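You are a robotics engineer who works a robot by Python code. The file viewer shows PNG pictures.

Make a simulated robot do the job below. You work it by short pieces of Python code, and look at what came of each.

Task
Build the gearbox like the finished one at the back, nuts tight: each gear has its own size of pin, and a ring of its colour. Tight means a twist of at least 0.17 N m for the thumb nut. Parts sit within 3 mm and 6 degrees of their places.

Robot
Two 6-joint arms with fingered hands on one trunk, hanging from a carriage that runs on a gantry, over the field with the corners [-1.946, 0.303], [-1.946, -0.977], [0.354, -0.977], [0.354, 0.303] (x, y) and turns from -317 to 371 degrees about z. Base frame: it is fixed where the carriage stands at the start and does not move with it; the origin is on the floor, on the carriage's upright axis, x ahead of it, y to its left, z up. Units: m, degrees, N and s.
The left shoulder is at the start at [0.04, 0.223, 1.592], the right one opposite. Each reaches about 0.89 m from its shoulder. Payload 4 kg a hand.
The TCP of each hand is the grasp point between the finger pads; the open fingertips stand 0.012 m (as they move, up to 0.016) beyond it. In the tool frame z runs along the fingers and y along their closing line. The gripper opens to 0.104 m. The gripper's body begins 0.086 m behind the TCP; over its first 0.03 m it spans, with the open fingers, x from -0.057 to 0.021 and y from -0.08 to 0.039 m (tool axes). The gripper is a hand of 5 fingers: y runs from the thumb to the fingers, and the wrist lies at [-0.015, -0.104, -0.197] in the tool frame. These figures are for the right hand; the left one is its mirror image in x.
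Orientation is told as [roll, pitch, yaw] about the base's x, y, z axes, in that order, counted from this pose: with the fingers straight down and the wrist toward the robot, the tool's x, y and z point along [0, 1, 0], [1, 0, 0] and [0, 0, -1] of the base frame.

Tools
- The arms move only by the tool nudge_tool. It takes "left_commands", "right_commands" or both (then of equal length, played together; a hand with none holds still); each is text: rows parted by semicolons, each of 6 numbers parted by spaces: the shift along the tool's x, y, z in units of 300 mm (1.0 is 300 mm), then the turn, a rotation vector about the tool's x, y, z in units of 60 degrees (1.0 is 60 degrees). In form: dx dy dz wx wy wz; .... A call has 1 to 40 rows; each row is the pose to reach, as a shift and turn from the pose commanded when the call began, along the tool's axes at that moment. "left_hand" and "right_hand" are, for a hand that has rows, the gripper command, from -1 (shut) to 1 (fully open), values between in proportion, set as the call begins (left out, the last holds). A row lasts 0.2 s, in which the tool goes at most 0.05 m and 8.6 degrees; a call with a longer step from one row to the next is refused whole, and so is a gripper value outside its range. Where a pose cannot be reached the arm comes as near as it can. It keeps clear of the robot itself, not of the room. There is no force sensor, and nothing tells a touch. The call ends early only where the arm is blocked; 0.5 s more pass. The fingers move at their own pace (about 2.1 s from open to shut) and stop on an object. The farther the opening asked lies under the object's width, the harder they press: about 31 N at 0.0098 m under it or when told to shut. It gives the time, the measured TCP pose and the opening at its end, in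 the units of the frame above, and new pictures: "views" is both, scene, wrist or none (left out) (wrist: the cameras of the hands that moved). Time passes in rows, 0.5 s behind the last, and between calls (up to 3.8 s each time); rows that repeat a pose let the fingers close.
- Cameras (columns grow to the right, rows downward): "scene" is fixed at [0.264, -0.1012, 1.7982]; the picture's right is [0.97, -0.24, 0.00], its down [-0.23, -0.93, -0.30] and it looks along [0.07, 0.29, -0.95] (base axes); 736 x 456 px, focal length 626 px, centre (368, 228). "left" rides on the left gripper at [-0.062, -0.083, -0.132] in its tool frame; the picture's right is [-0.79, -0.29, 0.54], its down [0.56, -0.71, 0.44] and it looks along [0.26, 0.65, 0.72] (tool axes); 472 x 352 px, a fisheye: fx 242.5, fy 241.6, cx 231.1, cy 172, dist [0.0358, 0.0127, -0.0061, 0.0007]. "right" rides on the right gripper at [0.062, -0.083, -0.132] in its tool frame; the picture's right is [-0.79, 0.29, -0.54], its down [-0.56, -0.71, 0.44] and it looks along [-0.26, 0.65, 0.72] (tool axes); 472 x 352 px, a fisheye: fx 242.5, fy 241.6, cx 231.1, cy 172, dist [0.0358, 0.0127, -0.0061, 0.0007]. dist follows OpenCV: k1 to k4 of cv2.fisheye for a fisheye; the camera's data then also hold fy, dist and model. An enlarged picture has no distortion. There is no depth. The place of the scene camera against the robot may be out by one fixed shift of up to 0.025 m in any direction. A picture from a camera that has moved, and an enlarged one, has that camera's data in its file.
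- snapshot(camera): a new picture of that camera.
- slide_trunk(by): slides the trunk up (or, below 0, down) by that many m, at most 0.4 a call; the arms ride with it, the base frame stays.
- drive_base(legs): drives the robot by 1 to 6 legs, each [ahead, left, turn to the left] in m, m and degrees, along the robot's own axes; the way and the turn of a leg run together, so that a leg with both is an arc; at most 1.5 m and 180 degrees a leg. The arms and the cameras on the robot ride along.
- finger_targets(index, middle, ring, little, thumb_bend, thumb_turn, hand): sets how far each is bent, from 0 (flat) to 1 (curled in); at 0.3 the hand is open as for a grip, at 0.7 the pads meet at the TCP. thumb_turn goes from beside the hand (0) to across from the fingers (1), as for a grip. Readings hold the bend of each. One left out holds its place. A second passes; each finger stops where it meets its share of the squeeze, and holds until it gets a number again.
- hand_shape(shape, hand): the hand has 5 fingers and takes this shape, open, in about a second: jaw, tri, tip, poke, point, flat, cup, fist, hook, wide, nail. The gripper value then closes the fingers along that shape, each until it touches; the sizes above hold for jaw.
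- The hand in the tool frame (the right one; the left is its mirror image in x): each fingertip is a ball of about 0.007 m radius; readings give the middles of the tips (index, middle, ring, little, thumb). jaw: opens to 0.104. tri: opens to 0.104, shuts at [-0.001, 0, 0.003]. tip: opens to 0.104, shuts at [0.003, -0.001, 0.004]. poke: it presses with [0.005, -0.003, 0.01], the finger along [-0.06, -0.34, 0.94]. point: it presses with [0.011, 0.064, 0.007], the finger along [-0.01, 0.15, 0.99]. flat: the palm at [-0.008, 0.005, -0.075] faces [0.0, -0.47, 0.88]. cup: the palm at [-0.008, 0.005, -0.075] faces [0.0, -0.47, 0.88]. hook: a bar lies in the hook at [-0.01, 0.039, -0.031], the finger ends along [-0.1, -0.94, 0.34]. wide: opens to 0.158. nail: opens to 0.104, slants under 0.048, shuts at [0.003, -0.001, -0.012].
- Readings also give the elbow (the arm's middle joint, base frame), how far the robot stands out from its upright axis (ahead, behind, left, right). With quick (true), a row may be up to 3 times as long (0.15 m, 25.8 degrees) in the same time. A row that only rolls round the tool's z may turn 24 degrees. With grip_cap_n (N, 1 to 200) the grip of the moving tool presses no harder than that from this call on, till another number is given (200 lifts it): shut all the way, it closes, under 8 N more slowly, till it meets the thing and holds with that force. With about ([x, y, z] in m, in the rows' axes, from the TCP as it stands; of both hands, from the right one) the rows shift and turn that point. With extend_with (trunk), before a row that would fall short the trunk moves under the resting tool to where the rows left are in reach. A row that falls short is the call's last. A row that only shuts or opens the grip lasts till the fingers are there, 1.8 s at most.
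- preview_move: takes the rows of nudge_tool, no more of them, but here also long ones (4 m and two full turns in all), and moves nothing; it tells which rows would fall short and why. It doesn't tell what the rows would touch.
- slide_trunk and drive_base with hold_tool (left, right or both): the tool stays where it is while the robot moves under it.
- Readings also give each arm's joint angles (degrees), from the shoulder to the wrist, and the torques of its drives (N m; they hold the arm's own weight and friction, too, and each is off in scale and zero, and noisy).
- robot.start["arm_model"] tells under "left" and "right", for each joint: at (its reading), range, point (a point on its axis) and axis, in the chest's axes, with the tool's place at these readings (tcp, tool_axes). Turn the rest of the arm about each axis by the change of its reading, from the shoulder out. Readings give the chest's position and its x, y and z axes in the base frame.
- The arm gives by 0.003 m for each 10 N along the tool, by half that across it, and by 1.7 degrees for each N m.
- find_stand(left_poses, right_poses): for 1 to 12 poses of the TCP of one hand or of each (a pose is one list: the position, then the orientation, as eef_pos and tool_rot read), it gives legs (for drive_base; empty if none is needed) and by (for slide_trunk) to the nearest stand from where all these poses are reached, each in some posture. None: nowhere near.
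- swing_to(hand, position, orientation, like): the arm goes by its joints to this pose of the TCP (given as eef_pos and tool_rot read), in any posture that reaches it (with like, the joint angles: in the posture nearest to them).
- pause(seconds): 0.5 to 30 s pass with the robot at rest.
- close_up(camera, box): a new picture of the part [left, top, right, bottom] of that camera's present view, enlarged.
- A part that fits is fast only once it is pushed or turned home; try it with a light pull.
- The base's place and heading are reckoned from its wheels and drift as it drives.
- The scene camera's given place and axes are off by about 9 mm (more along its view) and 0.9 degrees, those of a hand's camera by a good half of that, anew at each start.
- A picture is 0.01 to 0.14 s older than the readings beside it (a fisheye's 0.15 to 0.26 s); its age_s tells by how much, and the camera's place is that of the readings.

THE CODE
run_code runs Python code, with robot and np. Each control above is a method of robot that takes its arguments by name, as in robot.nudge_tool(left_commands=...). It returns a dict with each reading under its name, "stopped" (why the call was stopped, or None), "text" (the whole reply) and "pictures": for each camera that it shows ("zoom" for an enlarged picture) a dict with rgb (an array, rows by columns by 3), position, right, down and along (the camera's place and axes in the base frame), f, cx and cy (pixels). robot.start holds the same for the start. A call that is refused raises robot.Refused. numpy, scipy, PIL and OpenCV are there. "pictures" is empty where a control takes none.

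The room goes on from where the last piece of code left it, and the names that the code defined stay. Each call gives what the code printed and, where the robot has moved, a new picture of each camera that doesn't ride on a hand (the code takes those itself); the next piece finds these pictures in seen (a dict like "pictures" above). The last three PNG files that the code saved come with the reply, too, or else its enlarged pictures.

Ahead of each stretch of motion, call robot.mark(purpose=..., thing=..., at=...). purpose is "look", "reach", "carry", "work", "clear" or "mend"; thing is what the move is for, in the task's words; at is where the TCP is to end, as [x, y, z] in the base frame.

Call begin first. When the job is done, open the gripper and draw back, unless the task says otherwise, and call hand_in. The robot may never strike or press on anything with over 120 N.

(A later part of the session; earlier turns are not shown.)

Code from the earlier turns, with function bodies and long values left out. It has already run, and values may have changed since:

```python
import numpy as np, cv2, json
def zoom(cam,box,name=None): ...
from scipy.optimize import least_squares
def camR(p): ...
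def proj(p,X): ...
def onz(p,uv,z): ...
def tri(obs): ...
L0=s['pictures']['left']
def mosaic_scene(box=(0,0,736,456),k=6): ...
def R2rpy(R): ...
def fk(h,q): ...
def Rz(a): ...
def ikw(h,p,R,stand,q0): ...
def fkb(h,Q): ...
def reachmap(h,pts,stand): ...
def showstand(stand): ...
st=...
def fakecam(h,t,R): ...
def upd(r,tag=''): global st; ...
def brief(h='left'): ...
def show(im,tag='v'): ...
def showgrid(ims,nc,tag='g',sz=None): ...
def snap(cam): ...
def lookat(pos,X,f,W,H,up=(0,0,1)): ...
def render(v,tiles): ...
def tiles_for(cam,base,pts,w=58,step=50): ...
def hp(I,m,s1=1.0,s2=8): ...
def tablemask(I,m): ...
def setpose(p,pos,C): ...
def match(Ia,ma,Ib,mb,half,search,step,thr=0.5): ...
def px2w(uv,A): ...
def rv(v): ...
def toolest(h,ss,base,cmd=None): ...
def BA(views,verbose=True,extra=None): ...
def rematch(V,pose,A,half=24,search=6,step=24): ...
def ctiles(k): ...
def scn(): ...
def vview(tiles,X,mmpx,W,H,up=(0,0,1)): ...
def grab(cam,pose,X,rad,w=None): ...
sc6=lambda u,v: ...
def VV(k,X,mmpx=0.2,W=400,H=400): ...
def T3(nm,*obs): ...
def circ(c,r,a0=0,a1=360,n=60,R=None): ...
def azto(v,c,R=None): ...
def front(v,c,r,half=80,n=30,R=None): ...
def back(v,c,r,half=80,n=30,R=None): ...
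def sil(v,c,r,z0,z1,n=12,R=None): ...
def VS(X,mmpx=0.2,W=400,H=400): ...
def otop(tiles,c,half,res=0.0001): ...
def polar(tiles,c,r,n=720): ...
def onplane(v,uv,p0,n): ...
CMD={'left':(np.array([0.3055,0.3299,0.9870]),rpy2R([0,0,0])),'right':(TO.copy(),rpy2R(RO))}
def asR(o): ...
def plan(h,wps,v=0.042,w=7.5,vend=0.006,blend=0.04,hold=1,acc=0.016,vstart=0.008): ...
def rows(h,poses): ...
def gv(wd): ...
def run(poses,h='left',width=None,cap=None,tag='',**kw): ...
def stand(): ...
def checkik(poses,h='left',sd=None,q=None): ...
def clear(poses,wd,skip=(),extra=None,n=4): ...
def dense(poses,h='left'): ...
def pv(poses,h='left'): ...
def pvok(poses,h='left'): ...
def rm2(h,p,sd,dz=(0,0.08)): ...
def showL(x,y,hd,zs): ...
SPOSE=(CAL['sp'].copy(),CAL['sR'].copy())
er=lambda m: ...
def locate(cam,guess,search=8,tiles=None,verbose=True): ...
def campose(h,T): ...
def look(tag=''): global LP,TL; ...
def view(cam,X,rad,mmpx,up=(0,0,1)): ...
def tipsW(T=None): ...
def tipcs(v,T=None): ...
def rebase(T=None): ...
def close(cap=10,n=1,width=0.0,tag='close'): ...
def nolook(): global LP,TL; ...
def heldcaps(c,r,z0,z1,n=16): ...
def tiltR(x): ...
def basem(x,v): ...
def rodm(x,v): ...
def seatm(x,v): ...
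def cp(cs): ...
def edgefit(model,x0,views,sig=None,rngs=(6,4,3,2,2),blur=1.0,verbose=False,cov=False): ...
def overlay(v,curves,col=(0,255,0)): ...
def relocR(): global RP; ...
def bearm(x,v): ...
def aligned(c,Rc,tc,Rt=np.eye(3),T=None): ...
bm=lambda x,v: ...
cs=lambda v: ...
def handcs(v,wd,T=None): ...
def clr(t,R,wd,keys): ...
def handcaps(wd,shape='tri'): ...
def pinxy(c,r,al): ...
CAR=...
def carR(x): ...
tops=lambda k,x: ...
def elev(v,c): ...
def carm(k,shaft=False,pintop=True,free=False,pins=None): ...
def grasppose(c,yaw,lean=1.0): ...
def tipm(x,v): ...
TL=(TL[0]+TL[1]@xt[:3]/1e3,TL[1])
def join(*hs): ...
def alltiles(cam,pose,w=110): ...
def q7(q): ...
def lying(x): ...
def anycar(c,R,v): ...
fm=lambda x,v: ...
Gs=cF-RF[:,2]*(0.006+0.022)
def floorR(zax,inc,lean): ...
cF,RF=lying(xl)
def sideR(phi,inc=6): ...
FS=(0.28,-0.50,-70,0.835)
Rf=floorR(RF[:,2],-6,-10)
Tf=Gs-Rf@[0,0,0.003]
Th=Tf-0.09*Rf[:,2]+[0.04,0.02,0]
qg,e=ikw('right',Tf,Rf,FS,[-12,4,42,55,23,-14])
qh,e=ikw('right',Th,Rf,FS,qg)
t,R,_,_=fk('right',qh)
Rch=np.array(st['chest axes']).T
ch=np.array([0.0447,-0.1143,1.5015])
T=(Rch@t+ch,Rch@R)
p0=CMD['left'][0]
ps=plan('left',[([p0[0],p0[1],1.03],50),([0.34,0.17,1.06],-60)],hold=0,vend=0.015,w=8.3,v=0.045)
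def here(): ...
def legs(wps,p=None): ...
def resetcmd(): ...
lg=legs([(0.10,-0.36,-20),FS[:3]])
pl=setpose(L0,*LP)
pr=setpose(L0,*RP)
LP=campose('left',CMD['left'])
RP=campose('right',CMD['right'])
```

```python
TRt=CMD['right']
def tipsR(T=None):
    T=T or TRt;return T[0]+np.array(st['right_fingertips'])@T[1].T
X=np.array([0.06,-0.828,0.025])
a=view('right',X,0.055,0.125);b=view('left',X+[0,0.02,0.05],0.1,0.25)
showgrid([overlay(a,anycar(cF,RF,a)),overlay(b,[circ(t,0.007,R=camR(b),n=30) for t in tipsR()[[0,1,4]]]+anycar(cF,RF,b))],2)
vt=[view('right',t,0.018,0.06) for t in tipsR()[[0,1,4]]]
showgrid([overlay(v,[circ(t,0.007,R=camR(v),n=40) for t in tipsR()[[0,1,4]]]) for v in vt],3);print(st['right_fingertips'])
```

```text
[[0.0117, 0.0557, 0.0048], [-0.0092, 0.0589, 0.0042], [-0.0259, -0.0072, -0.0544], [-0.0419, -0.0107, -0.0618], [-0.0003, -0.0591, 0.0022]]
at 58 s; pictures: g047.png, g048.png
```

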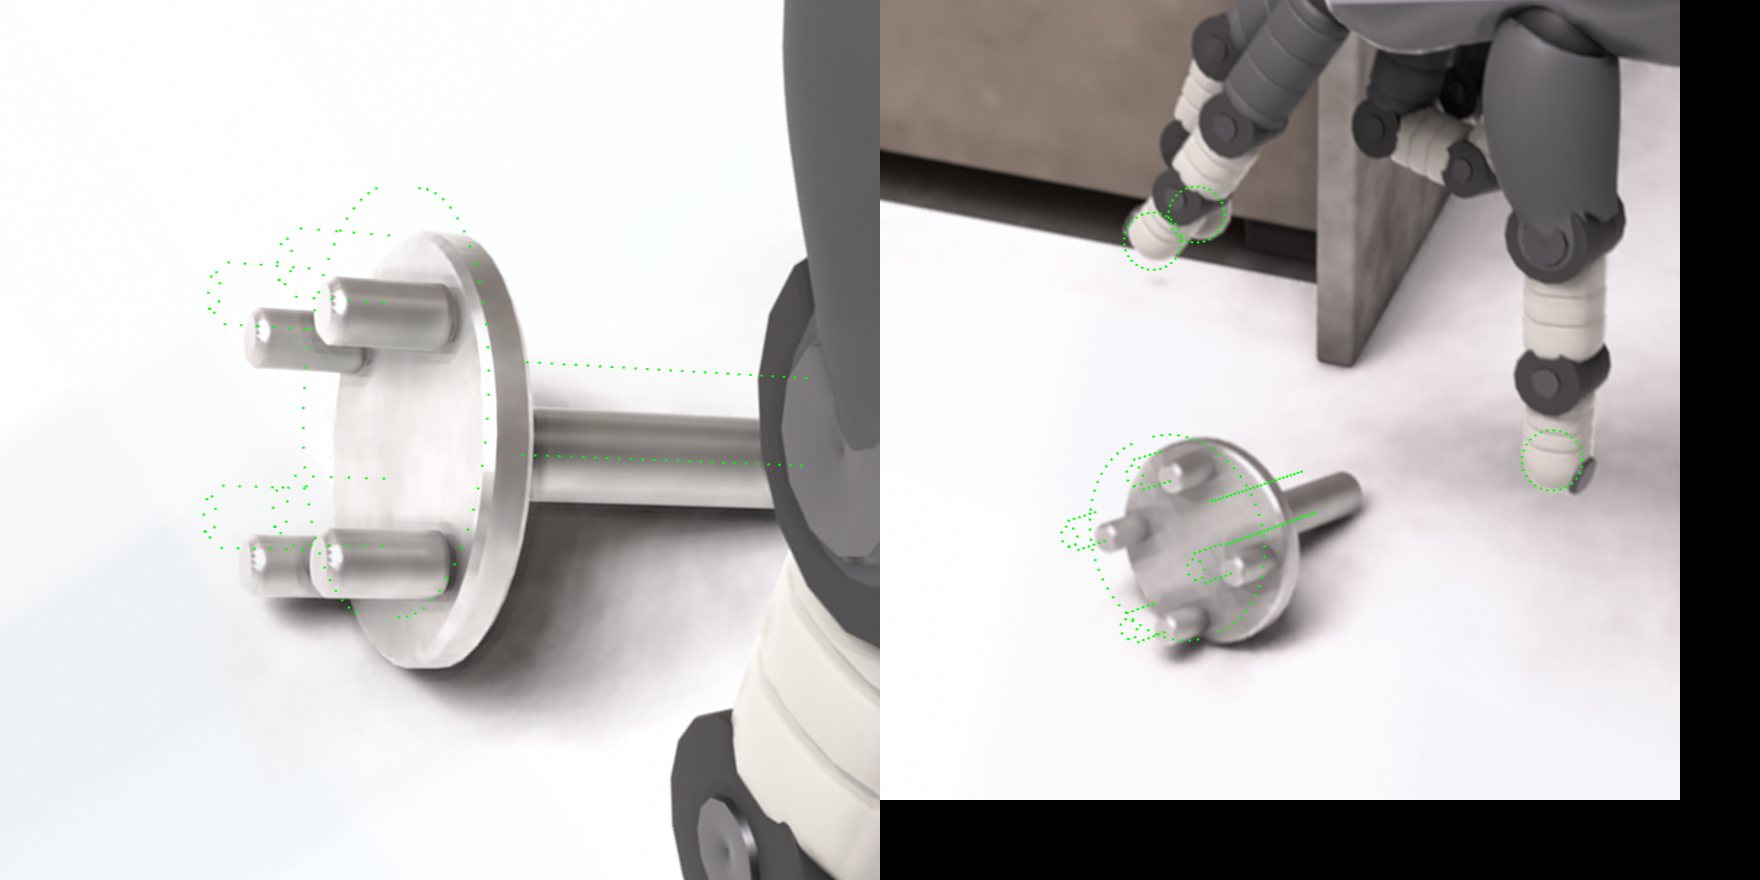

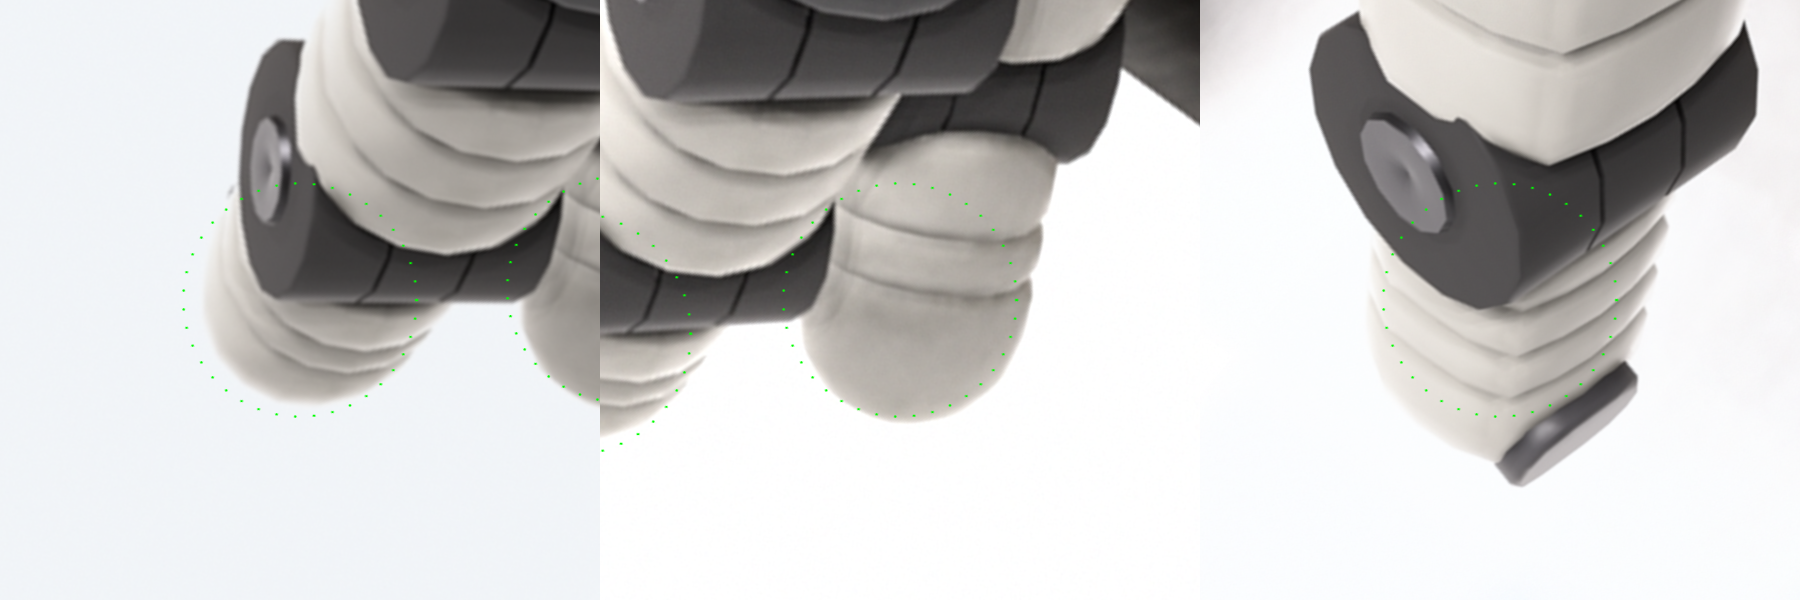

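```python
def lying2(x):
    c,R=lying(x);return c+[0,0,x[4]/1e3],R
fm2=lambda x,v:anycar(*lying2(x),v)
c0=onz(a,(410,450),0.027)
xl=edgefit(fm2,[c0[0]*1e3,c0[1]*1e3,-20,10,0],[a],sig=[10,10,10,20,3],rngs=(20,14,10,8,6,4,3,2),blur=1.5,verbose=True)
xl2=edgefit(fm2,xl,[a,b],sig=[10,10,10,20,3],rngs=(14,10,8,6,4,3,2),blur=1.2,verbose=True)
showgrid([overlay(a,fm2(xl,a)),overlay(b,fm2(xl,b))],2)
cF,RF=lying2(xl);Gs=cF-RF[:,2]*(0.006+0.023);Rf=floorR(RF[:,2],-6,-10);Tf=Gs-Rf@[0,-0.0005,0.0035];print(Gs,Tf)
ps=plan('right',[(Tf-0.06*Rf[:,2],Rf),(Tf-0.015*Rf[:,2],Rf)],v=0.025,blend=0.02);checkik(ps,'right');print(pv(ps,'right'))
P_,r_,nm_=handcaps(0.06);P_=P_*[-1,1,1]
for t,R in ps+[(Tf,Rf)]:
    W=t+P_@R.T;d=np.hypot(np.maximum(W[:,0]+0.058,0),np.maximum(W[:,1]+0.824,0))-r_;print(round(d.min()*1e3),nm_[d.argmin()],end='; ')
```

```text
fit [  65.19 -828.49  -18.39   10.99   -1.1 ] sd [0.05 0.08 0.03 0.06 0.12] rms 0.67 used [0.78]
fit [  66.22 -826.9   -18.32   10.87    1.69] sd [0.03 0.03 0.03 0.06 0.05] rms 0.84 used [0.71, 0.83]
[ 0.0392 -0.8199  0.0165] [ 0.0385 -0.8195  0.0199]
ik: err 0.0000 margin 28.0 maxstep 12.9 min|j6| 17 end [-18.   5.  54.  70.  19. -26.]
every row is in reach
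61 little; 44 little; 30 little; 27 little; 27 little; 27 little; 27 little; 27 little;
at 58 s; pictures: scene, g049.png
```

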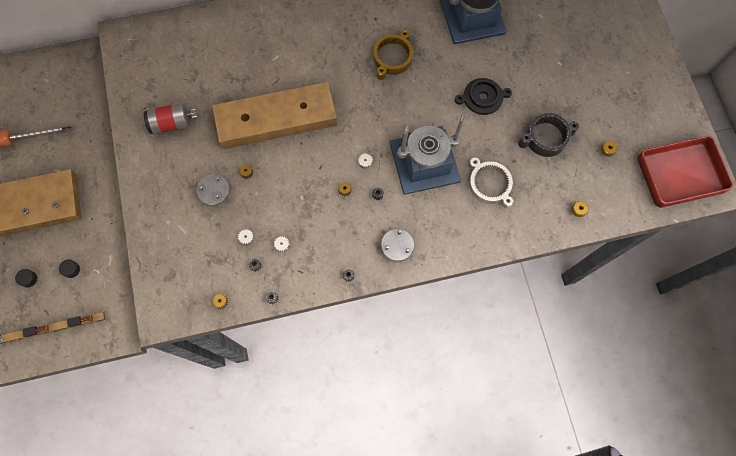

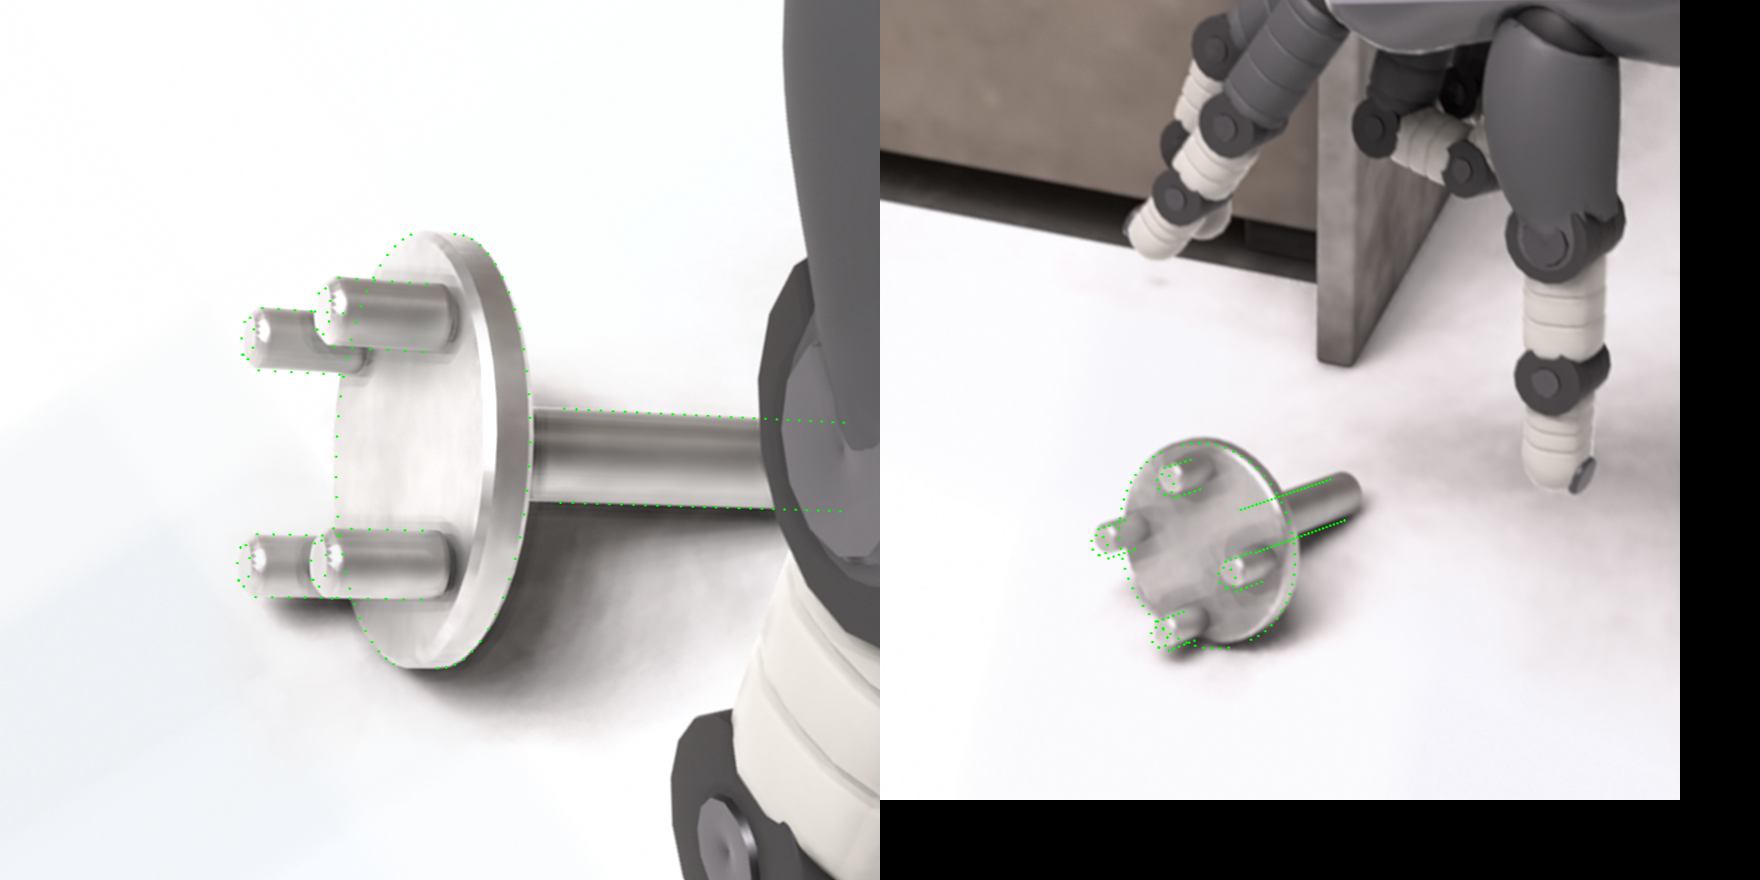

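```python
xl=np.array([65.6,-827.9,-18.35,11,0]);cF,RF=lying2(xl);Gs=cF-RF[:,2]*(0.006+0.024);Rf=floorR(RF[:,2],-6,-10);Tf=Gs-Rf@[0,-0.0005,0.0035]
ps=plan('right',[(Tf-0.06*Rf[:,2],Rf),(Tf-0.012*Rf[:,2],Rf)],v=0.02,blend=0.02,hold=2)
run(ps,'right',width=0.030,tag='astride shaft');print(st['right_fingertips'])
def bothposes():
    global TL,TRt,LP,RP
    TL=toolest('left',st,snap('left'),CMD['left']);TRt=toolest('right',st,snap('right'),CMD['right']);LP=campose('left',TL);RP=campose('right',TRt)
bothposes()
X=Gs+[0.01,0,0.008]
a=view('right',X,0.05,0.12);b=view('left',X,0.06,0.145)
tcR=lambda v:[circ(t,0.007,R=camR(v),n=36) for t in tipsR()[[0,1,4]]]
showgrid([overlay(a,fm2(xl,a)+tcR(a)),overlay(b,fm2(xl,b)+tcR(b))],2)
```

```text
astride shaft rows 8 cmd [ 0.0361 -0.8158  0.0322] [  13.6   -9.4 -111.7] read-cmd [ 0.3  2.6 -1. ] [ 0.11 -0.08 -0.21] w 0.028 chest z 0.8361 t 60.0
[[0.0065, 0.0219, 0.0043], [-0.0098, 0.0217, 0.0042], [-0.0259, -0.0072, -0.0544], [-0.0419, -0.0107, -0.0618], [-0.0005, -0.023, 0.0025]]
at 60 s; pictures: scene, g050.png
```

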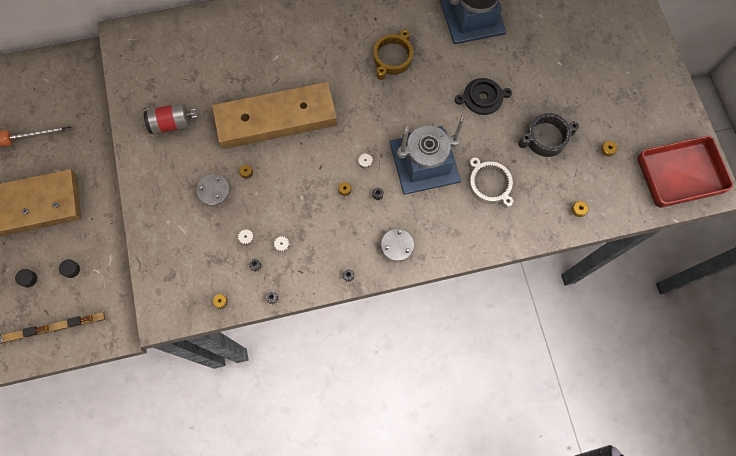

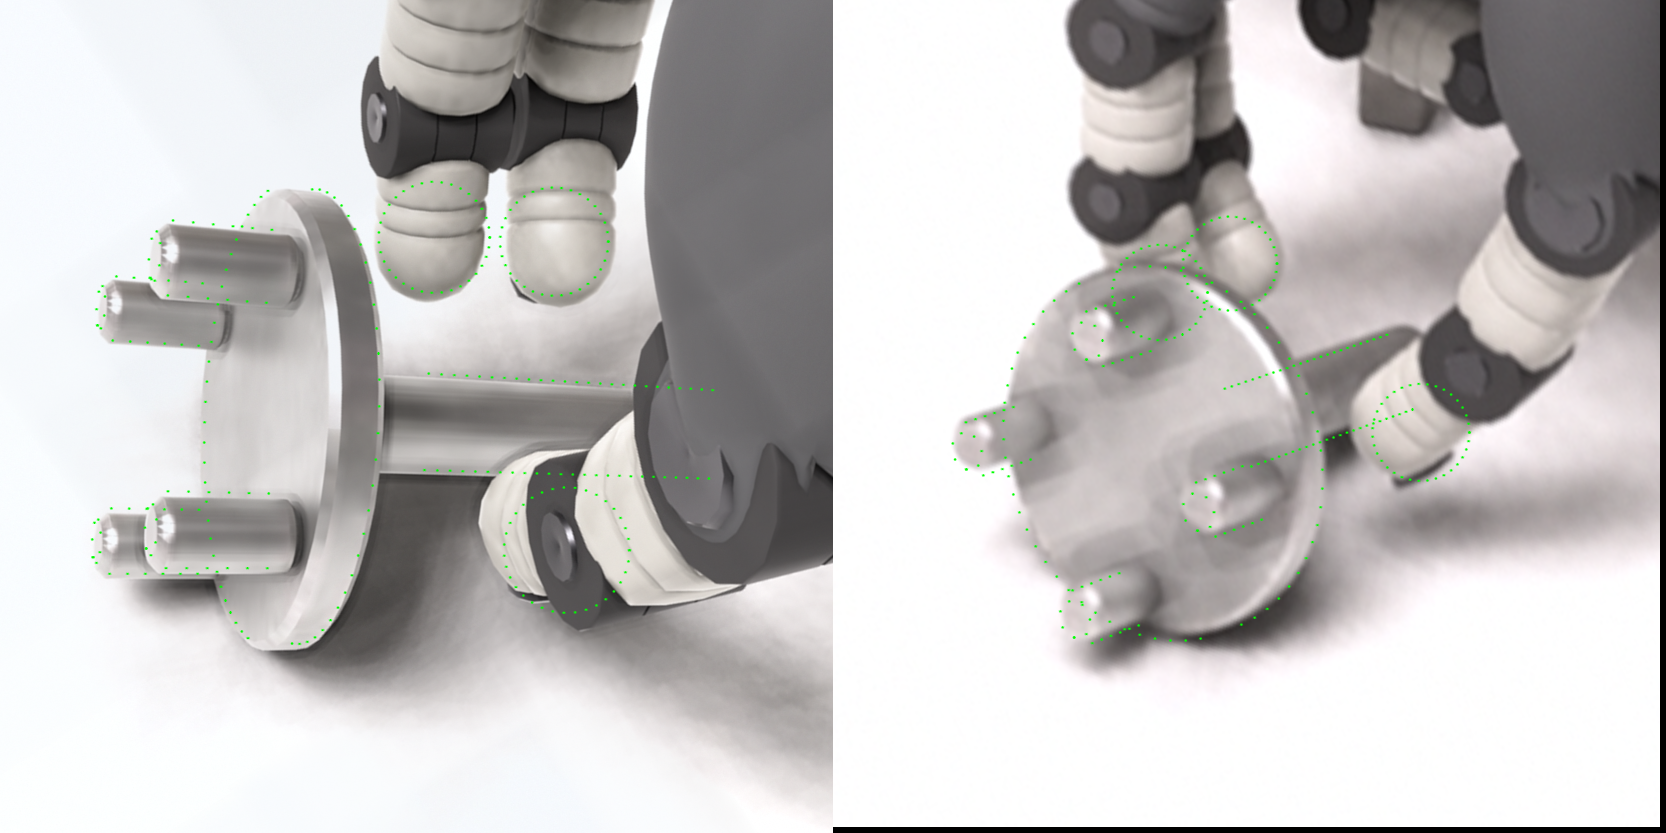

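```python
CMD['right']=TRt
Gs=cF-RF[:,2]*(0.006+0.023);Rf=floorR(RF[:,2],-4,-10);Tf=Gs-Rf@[0,-0.0005,0.0032]
run(plan('right',[(Tf,Rf)],hold=0),'right',tag='down')
run([CMD['right']]*5,'right',width=0.0,cap=9,tag='close');print(st['right_fingertips'])
def carm6(x,v): return anycar(x[:3]/1e3,rv(np.radians(x[3:6]))@RC0,v)
def inhandR(c,R,tag,X=None):
    global RC0,a,b
    bothposes();RC0=R;X=c-R[:,2]*0.02
    a=view('right',X,0.05,0.12);b=view('left',X,0.06,0.145)
    x=edgefit(carm6,np.r_[c*1e3,0,0,0],[a],sig=[2,2,2,5,5,10],rngs=(16,12,8,6,4,3,2),blur=1.2,verbose=True)
    c=x[:3]/1e3;R=rv(np.radians(x[3:6]))@RC0;ct=TRt[1].T@(c-TRt[0]);Rt=TRt[1].T@R
    print(tag,'in tool: disc',(ct*1e3).round(1),'axis',Rt[:,2].round(3),'shaft at x=0',((ct-Rt[:,2]*ct[0]/Rt[0,2])*1e3).round(1))
    showgrid([overlay(a,carm6(x,a)+tcR(a)),overlay(b,carm6(x,b)+tcR(b))],2);return ct,Rt
ct,Rt=inhandR(cF,RF,'closed')
```

```text
down rows 2 cmd [ 0.0388 -0.819   0.0207] [  15.6   -9.4 -111.7] read-cmd [ 0.4  0.5 -0.3] [0.15 0.01 0.07] w 0.0276 chest z 0.8361 t 61.3
close rows 5 cmd [ 0.0388 -0.819   0.0207] [  15.6   -9.4 -111.7] read-cmd [ 0.4  0.8 -0.7] [0.15 0.01 0.07] w 0.0051 chest z 0.8361 t 64.3
[[0.0065, 0.0072, 0.0051], [-0.0096, 0.0094, 0.0032], [-0.0274, -0.0053, -0.0645], [-0.043, -0.0082, -0.0694], [0.0003, -0.0129, 0.0027]]
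fit [  63.51 -832.08   21.32   -0.34    4.17   -5.4 ] sd [0.04 0.1  0.12 0.1  0.07 0.06] rms 0.61 used [0.39]
closed in tool: disc [27.   3.8  7. ] axis [0.998 0.069 0.007] shaft at x=0 [0.  1.9 6.8]
at 64 s; pictures: scene, g051.png
```

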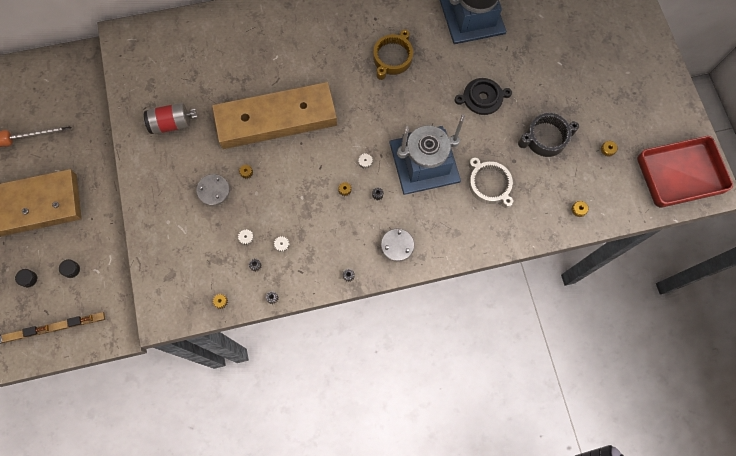

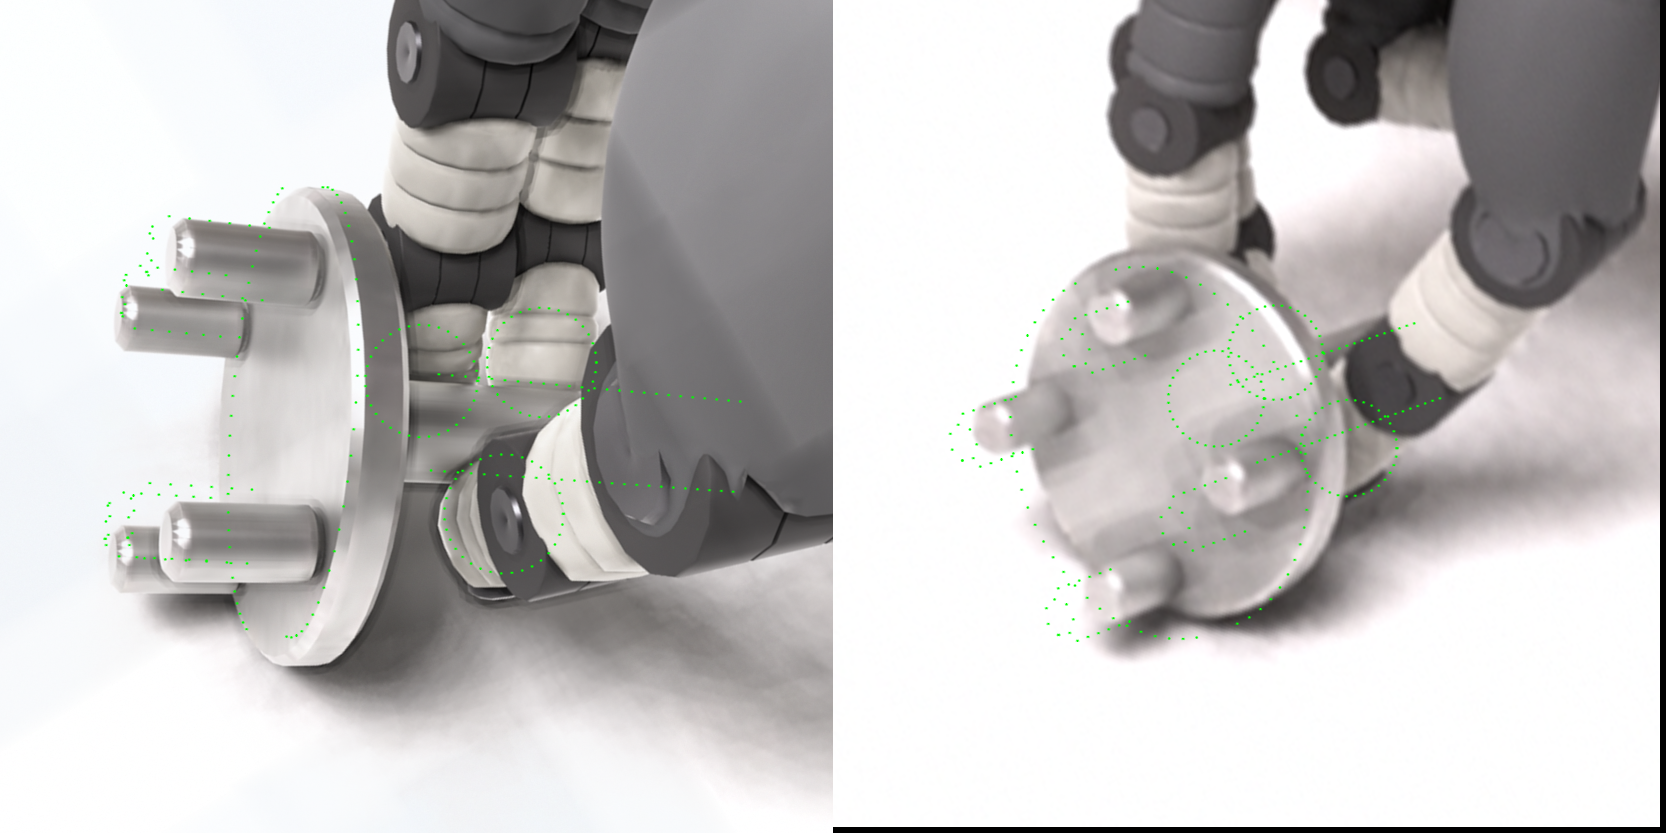

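```python
def pintips(c,R,k='c4'): return np.array([c+R@Rz(360/CAR[k]['n']*i)@[CAR[k]['rp']/1e3,0,CAR[k]['hp']/1e3] for i in range(CAR[k]['n'])])
def pnp_pins(c,R,obs,k='c4'):
    def res(x):
        P=pintips(c+x[:3]/1e3,rv(np.radians(x[3:]))@R,k);r=[x/np.array([10,10,10,10,10,10])]
        for v,uvs in obs:
            u=proj(v,P)
            for q in uvs: r.append(u[np.linalg.norm(u-q,axis=1).argmin()]-q)
        return np.concatenate(r)
    o=least_squares(res,np.zeros(6));print('pnp',o.x.round(2),np.abs(o.fun).max().round(1));return c+o.x[:3]/1e3,rv(np.radians(o.x[3:]))@R
c1,R1c=pnp_pins(cF,RF,[(a,[(177,256),(124,318),(118,558),(170,541)]),(b,[(277,320),(157,424),(267,603),(390,489)])])
def inhandR(c,R,tag,both=True,new=True):
    global RC0,a,b
    if new:
        bothposes();X=c-R[:,2]*0.02;a=view('right',X,0.05,0.12);b=view('left',X,0.06,0.145)
    RC0=R
    x=edgefit(carm6,np.r_[c*1e3,0,0,0],[a],sig=[2,2,2,5,5,10],rngs=(12,8,6,4,3,2),blur=1.2,verbose=True)
    c=x[:3]/1e3;R=rv(np.radians(x[3:6]))@RC0;ct=TRt[1].T@(c-TRt[0]);Rt=TRt[1].T@R
    print(tag,'in tool: disc',(ct*1e3).round(1),'axis',Rt[:,2].round(3),'shaft at x=0',((ct-Rt[:,2]*ct[0]/Rt[0,2])*1e3).round(1))
    showgrid([overlay(a,carm6(x,a)+tcR(a)),overlay(b,carm6(x,b)+tcR(b))],2);return ct,Rt
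ct,Rt=inhandR(c1,R1c,'closed',new=False)
```

```text
pnp [-2.19  1.36 -1.88  0.45  0.54 -0.05] 14.6
fit [  64.61 -824.44   26.6     0.21   -0.24    0.63] sd [0.03 0.07 0.08 0.06 0.05 0.06] rms 0.65 used [0.65]
closed in tool: disc [27.  -2.8  0.3] axis [ 0.998 -0.008 -0.064] shaft at x=0 [ 0.  -2.6  2. ]
at 64 s; pictures: g052.png
```

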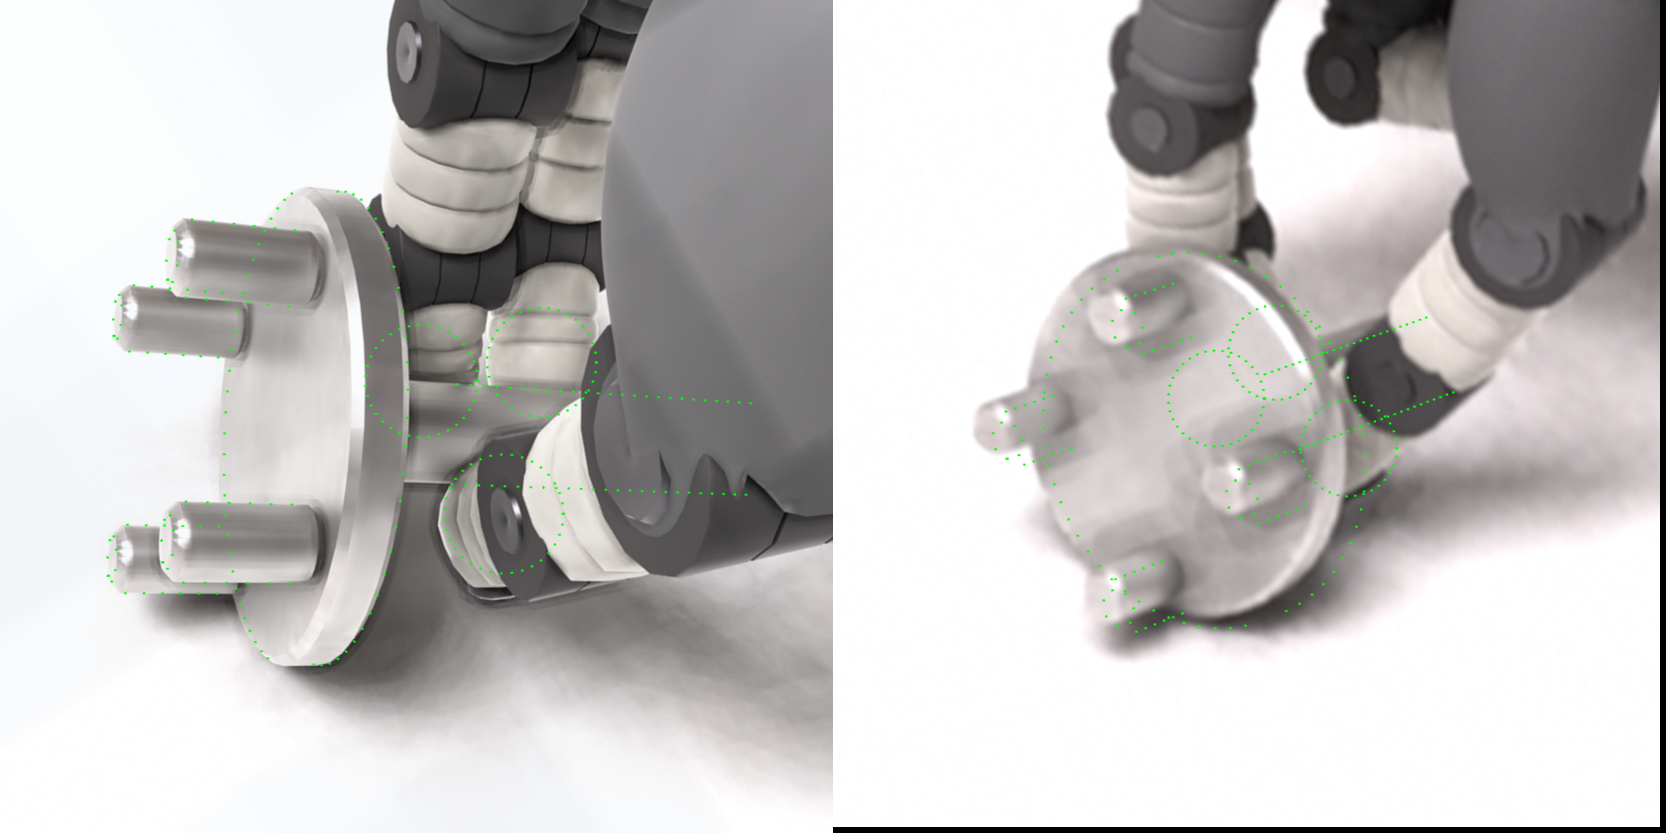

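```python
t,R=CMD['right']
run(plan('right',[(t+[0.003,0.003,0.02],R)],v=0.008,hold=3),'right',tag='lift');print(st['right_fingertips'])
T_=toolest('right',st,snap('right'),CMD['right'])
ct,Rt=inhandR(T_[0]+T_[1]@ct,T_[1]@Rt,'lifted')
```

```text
lift rows 6 cmd [ 0.0418 -0.816   0.0407] [  15.6   -9.4 -111.7] read-cmd [-0.2  2.1  0.7] [0.18 0.1  0.06] w 0.0051 chest z 0.8361 t 66.0
[[0.0065, 0.0072, 0.0051], [-0.0096, 0.0094, 0.0032], [-0.0274, -0.0053, -0.0645], [-0.043, -0.0082, -0.0694], [0.0003, -0.0129, 0.0027]]
fit [  67.26 -822.48   45.77   -1.88    2.46   -1.86] sd [0.03 0.09 0.1  0.08 0.06 0.05] rms 0.60 used [0.49]
lifted in tool: disc [26.6 -1.9  2.3] axis [ 1.     0.004 -0.031] shaft at x=0 [ 0.  -2.   3.2]
at 66 s; pictures: scene, g053.png
```

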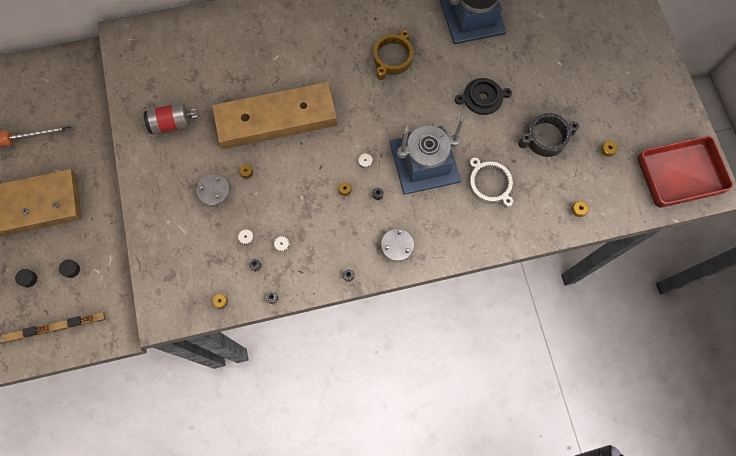

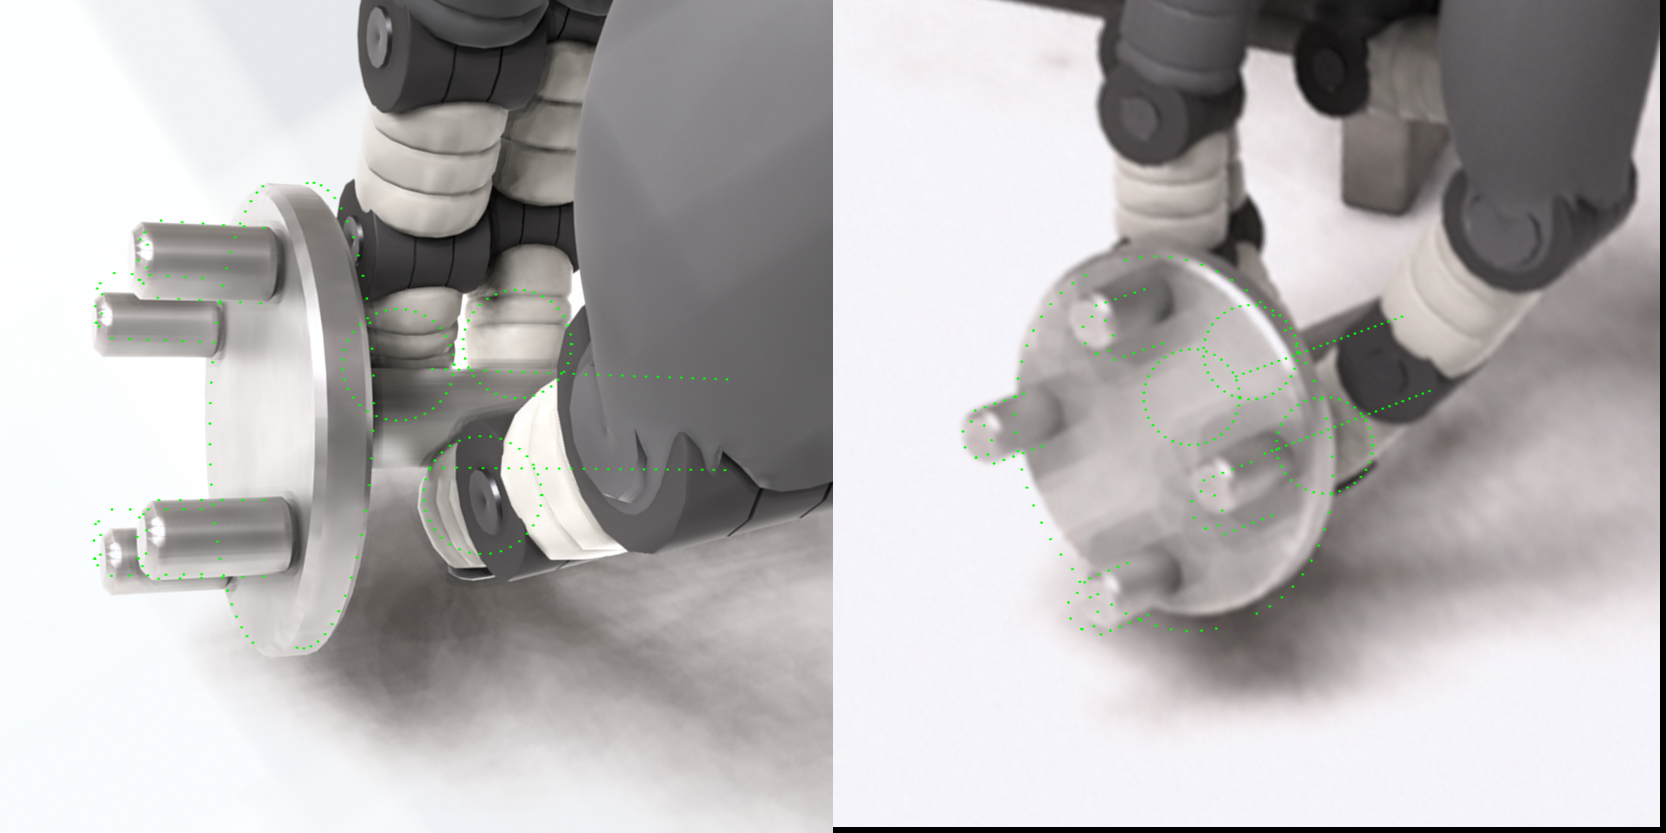

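```python
def edgescore(model,x,views,blur=1.2):
    tot=0
    for v in views:
        if '_g' not in v:
            im=cv2.GaussianBlur(np.sqrt(v['rgb'].astype(np.float32)+8)*16,(0,0),blur);v['_g']=(cv2.Sobel(im,-1,1,0)/8,cv2.Sobel(im,-1,0,1)/8)
        gx,gy=v['_g'];uv=[proj(v,c) for c,_ in cp(model(x,v))];tn=np.concatenate([np.gradient(u,axis=0) for u in uv]);uv=np.concatenate(uv)
        nn=np.stack([-tn[:,1],tn[:,0]],1);nn/=np.linalg.norm(nn,axis=1)[:,None]+1e-9
        i=np.clip(uv[:,1].astype(int),0,gx.shape[0]-1);j=np.clip(uv[:,0].astype(int),0,gx.shape[1]-1)
        tot+=np.minimum(np.linalg.norm(gx[i,j]*nn[:,:1]+gy[i,j]*nn[:,1:],axis=1),8).mean()
    return tot
def multifit(model,x0,views,sig,spread,n=14,rngs=(10,6,4,3,2),blur=1.2):
    rs=np.random.default_rng(1);best=None
    for i in range(n):
        xs=np.array(x0,float)+(rs.normal(size=len(x0))*np.array(spread) if i else 0)
        if best is not None and i>n*0.6: xs=best[1]+rs.normal(size=len(x0))*np.array(spread)*0.5
        x=edgefit(model,xs,views,sig=sig,rngs=rngs,blur=blur);sc=edgescore(model,x,views)
        if best is None or sc>best[0]: best=(sc,x)
    print('multifit score %.2f'%best[0],best[1].round(2));return best[1]
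def inhandR(ct,Rt,tag,new=True,showit=True):
    global RC0,a,b
    if new: bothposes()
    c,R=TRt[0]+TRt[1]@ct,TRt[1]@Rt
    if new: X=c-R[:,2]*0.02;a=view('right',X,0.05,0.12)
    RC0=R;x=multifit(carm6,np.r_[c*1e3,0,0,0],[a],[3,3,3,8,8,10],[1.2,1.2,1.2,3,3,3],n=16)
    c=x[:3]/1e3;R=rv(np.radians(x[3:6]))@RC0;ct=TRt[1].T@(c-TRt[0]);Rt=TRt[1].T@R
    print(tag,'in tool: disc',(ct*1e3).round(1),'axis',Rt[:,2].round(3),'shaft at x=0',((ct-Rt[:,2]*ct[0]/Rt[0,2])*1e3).round(1))
    return ct,Rt,overlay(a,carm6(x,a)+tcR(a))
ct,Rt,i1=inhandR(ct,Rt,'lifted',new=False)
upd(robot.pause(seconds=1.0));print(st['time'],st['right_fingertips'])
ct,Rt,i2=inhandR(ct,Rt,'after 1 s')
showgrid([i1,i2],2)
```

```text
multifit score 3.56 [  66.26 -823.62   45.32   -0.95    3.35    1.4 ]
lifted in tool: disc [25.9 -0.6  2.9] axis [ 0.999 -0.037  0.013] shaft at x=0 [0.  0.4 2.5]
67.0 [[0.0058, 0.0096, 0.0048], [-0.0096, 0.0094, 0.0032], [-0.0272, -0.0037, -0.0665], [-0.0431, -0.0068, -0.0698], [0.0007, -0.0127, 0.0033]]
multifit score 4.11 [  68.21 -822.94   45.25    5.14   -3.34   -0.66]
after 1 s in tool: disc [27.5 -1.9  3.1] axis [ 1.     0.005 -0.008] shaft at x=0 [ 0.  -2.   3.3]
at 67 s; pictures: scene, g054.png
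```

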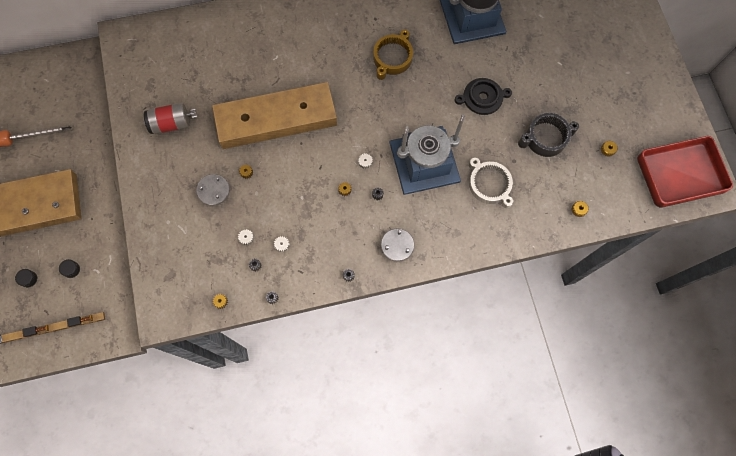

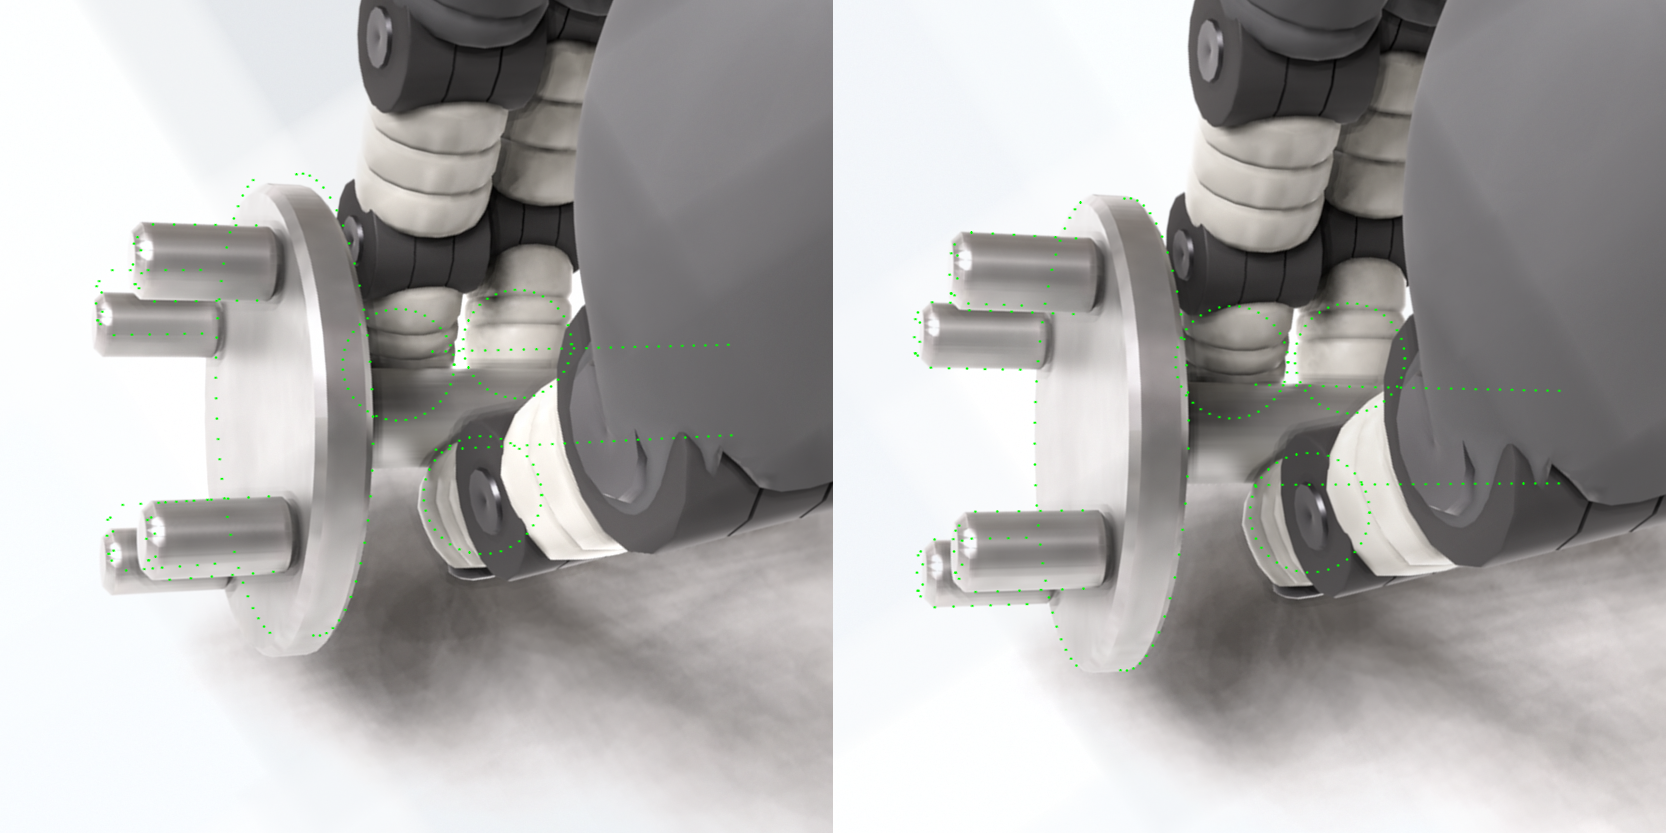

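```python
BX=[160,150,260,250]
z1=zoom('right',BX);upd(robot.pause(seconds=1.0));z2=zoom('right',BX);print(st['time'],st['right_fingertips'],st['right_gripper_width'])
def flow(z1,z2):
    g=lambda z:cv2.cvtColor(np.asarray(z['rgb']).astype(np.uint8),cv2.COLOR_RGB2GRAY)
    p=cv2.goodFeaturesToTrack(g(z1),60,0.02,18);q,ok,_=cv2.calcOpticalFlowPyrLK(g(z1),g(z2),p,None,winSize=(31,31))
    im=np.asarray(z2['rgb']).astype(np.uint8).copy();im=cv2.resize(im,None,fx=2,fy=2)
    for a_,b_ in zip(p[:,0],q[:,0]):
        cv2.circle(im,tuple((a_*2).astype(int)),2,(0,255,0),-1);cv2.line(im,tuple((a_*2).astype(int)),tuple((a_*2+(b_-a_)*20).astype(int)),(255,0,0),1)
    d=np.linalg.norm(q-p,axis=2)[:,0]*167/z1['f'];print('flow mm: median %.2f 90%% %.2f'%(np.median(d),np.percentile(d,90)));return im
show(flow(z1,z2))
```

```text
68.0 [[0.0058, 0.0096, 0.0048], [-0.0096, 0.0094, 0.0032], [-0.0272, -0.0037, -0.0665], [-0.0431, -0.0068, -0.0698], [0.0007, -0.0127, 0.0033]] 0.0042
flow mm: median 0.04 90% 0.14
at 68 s; pictures: scene, v055.png
```

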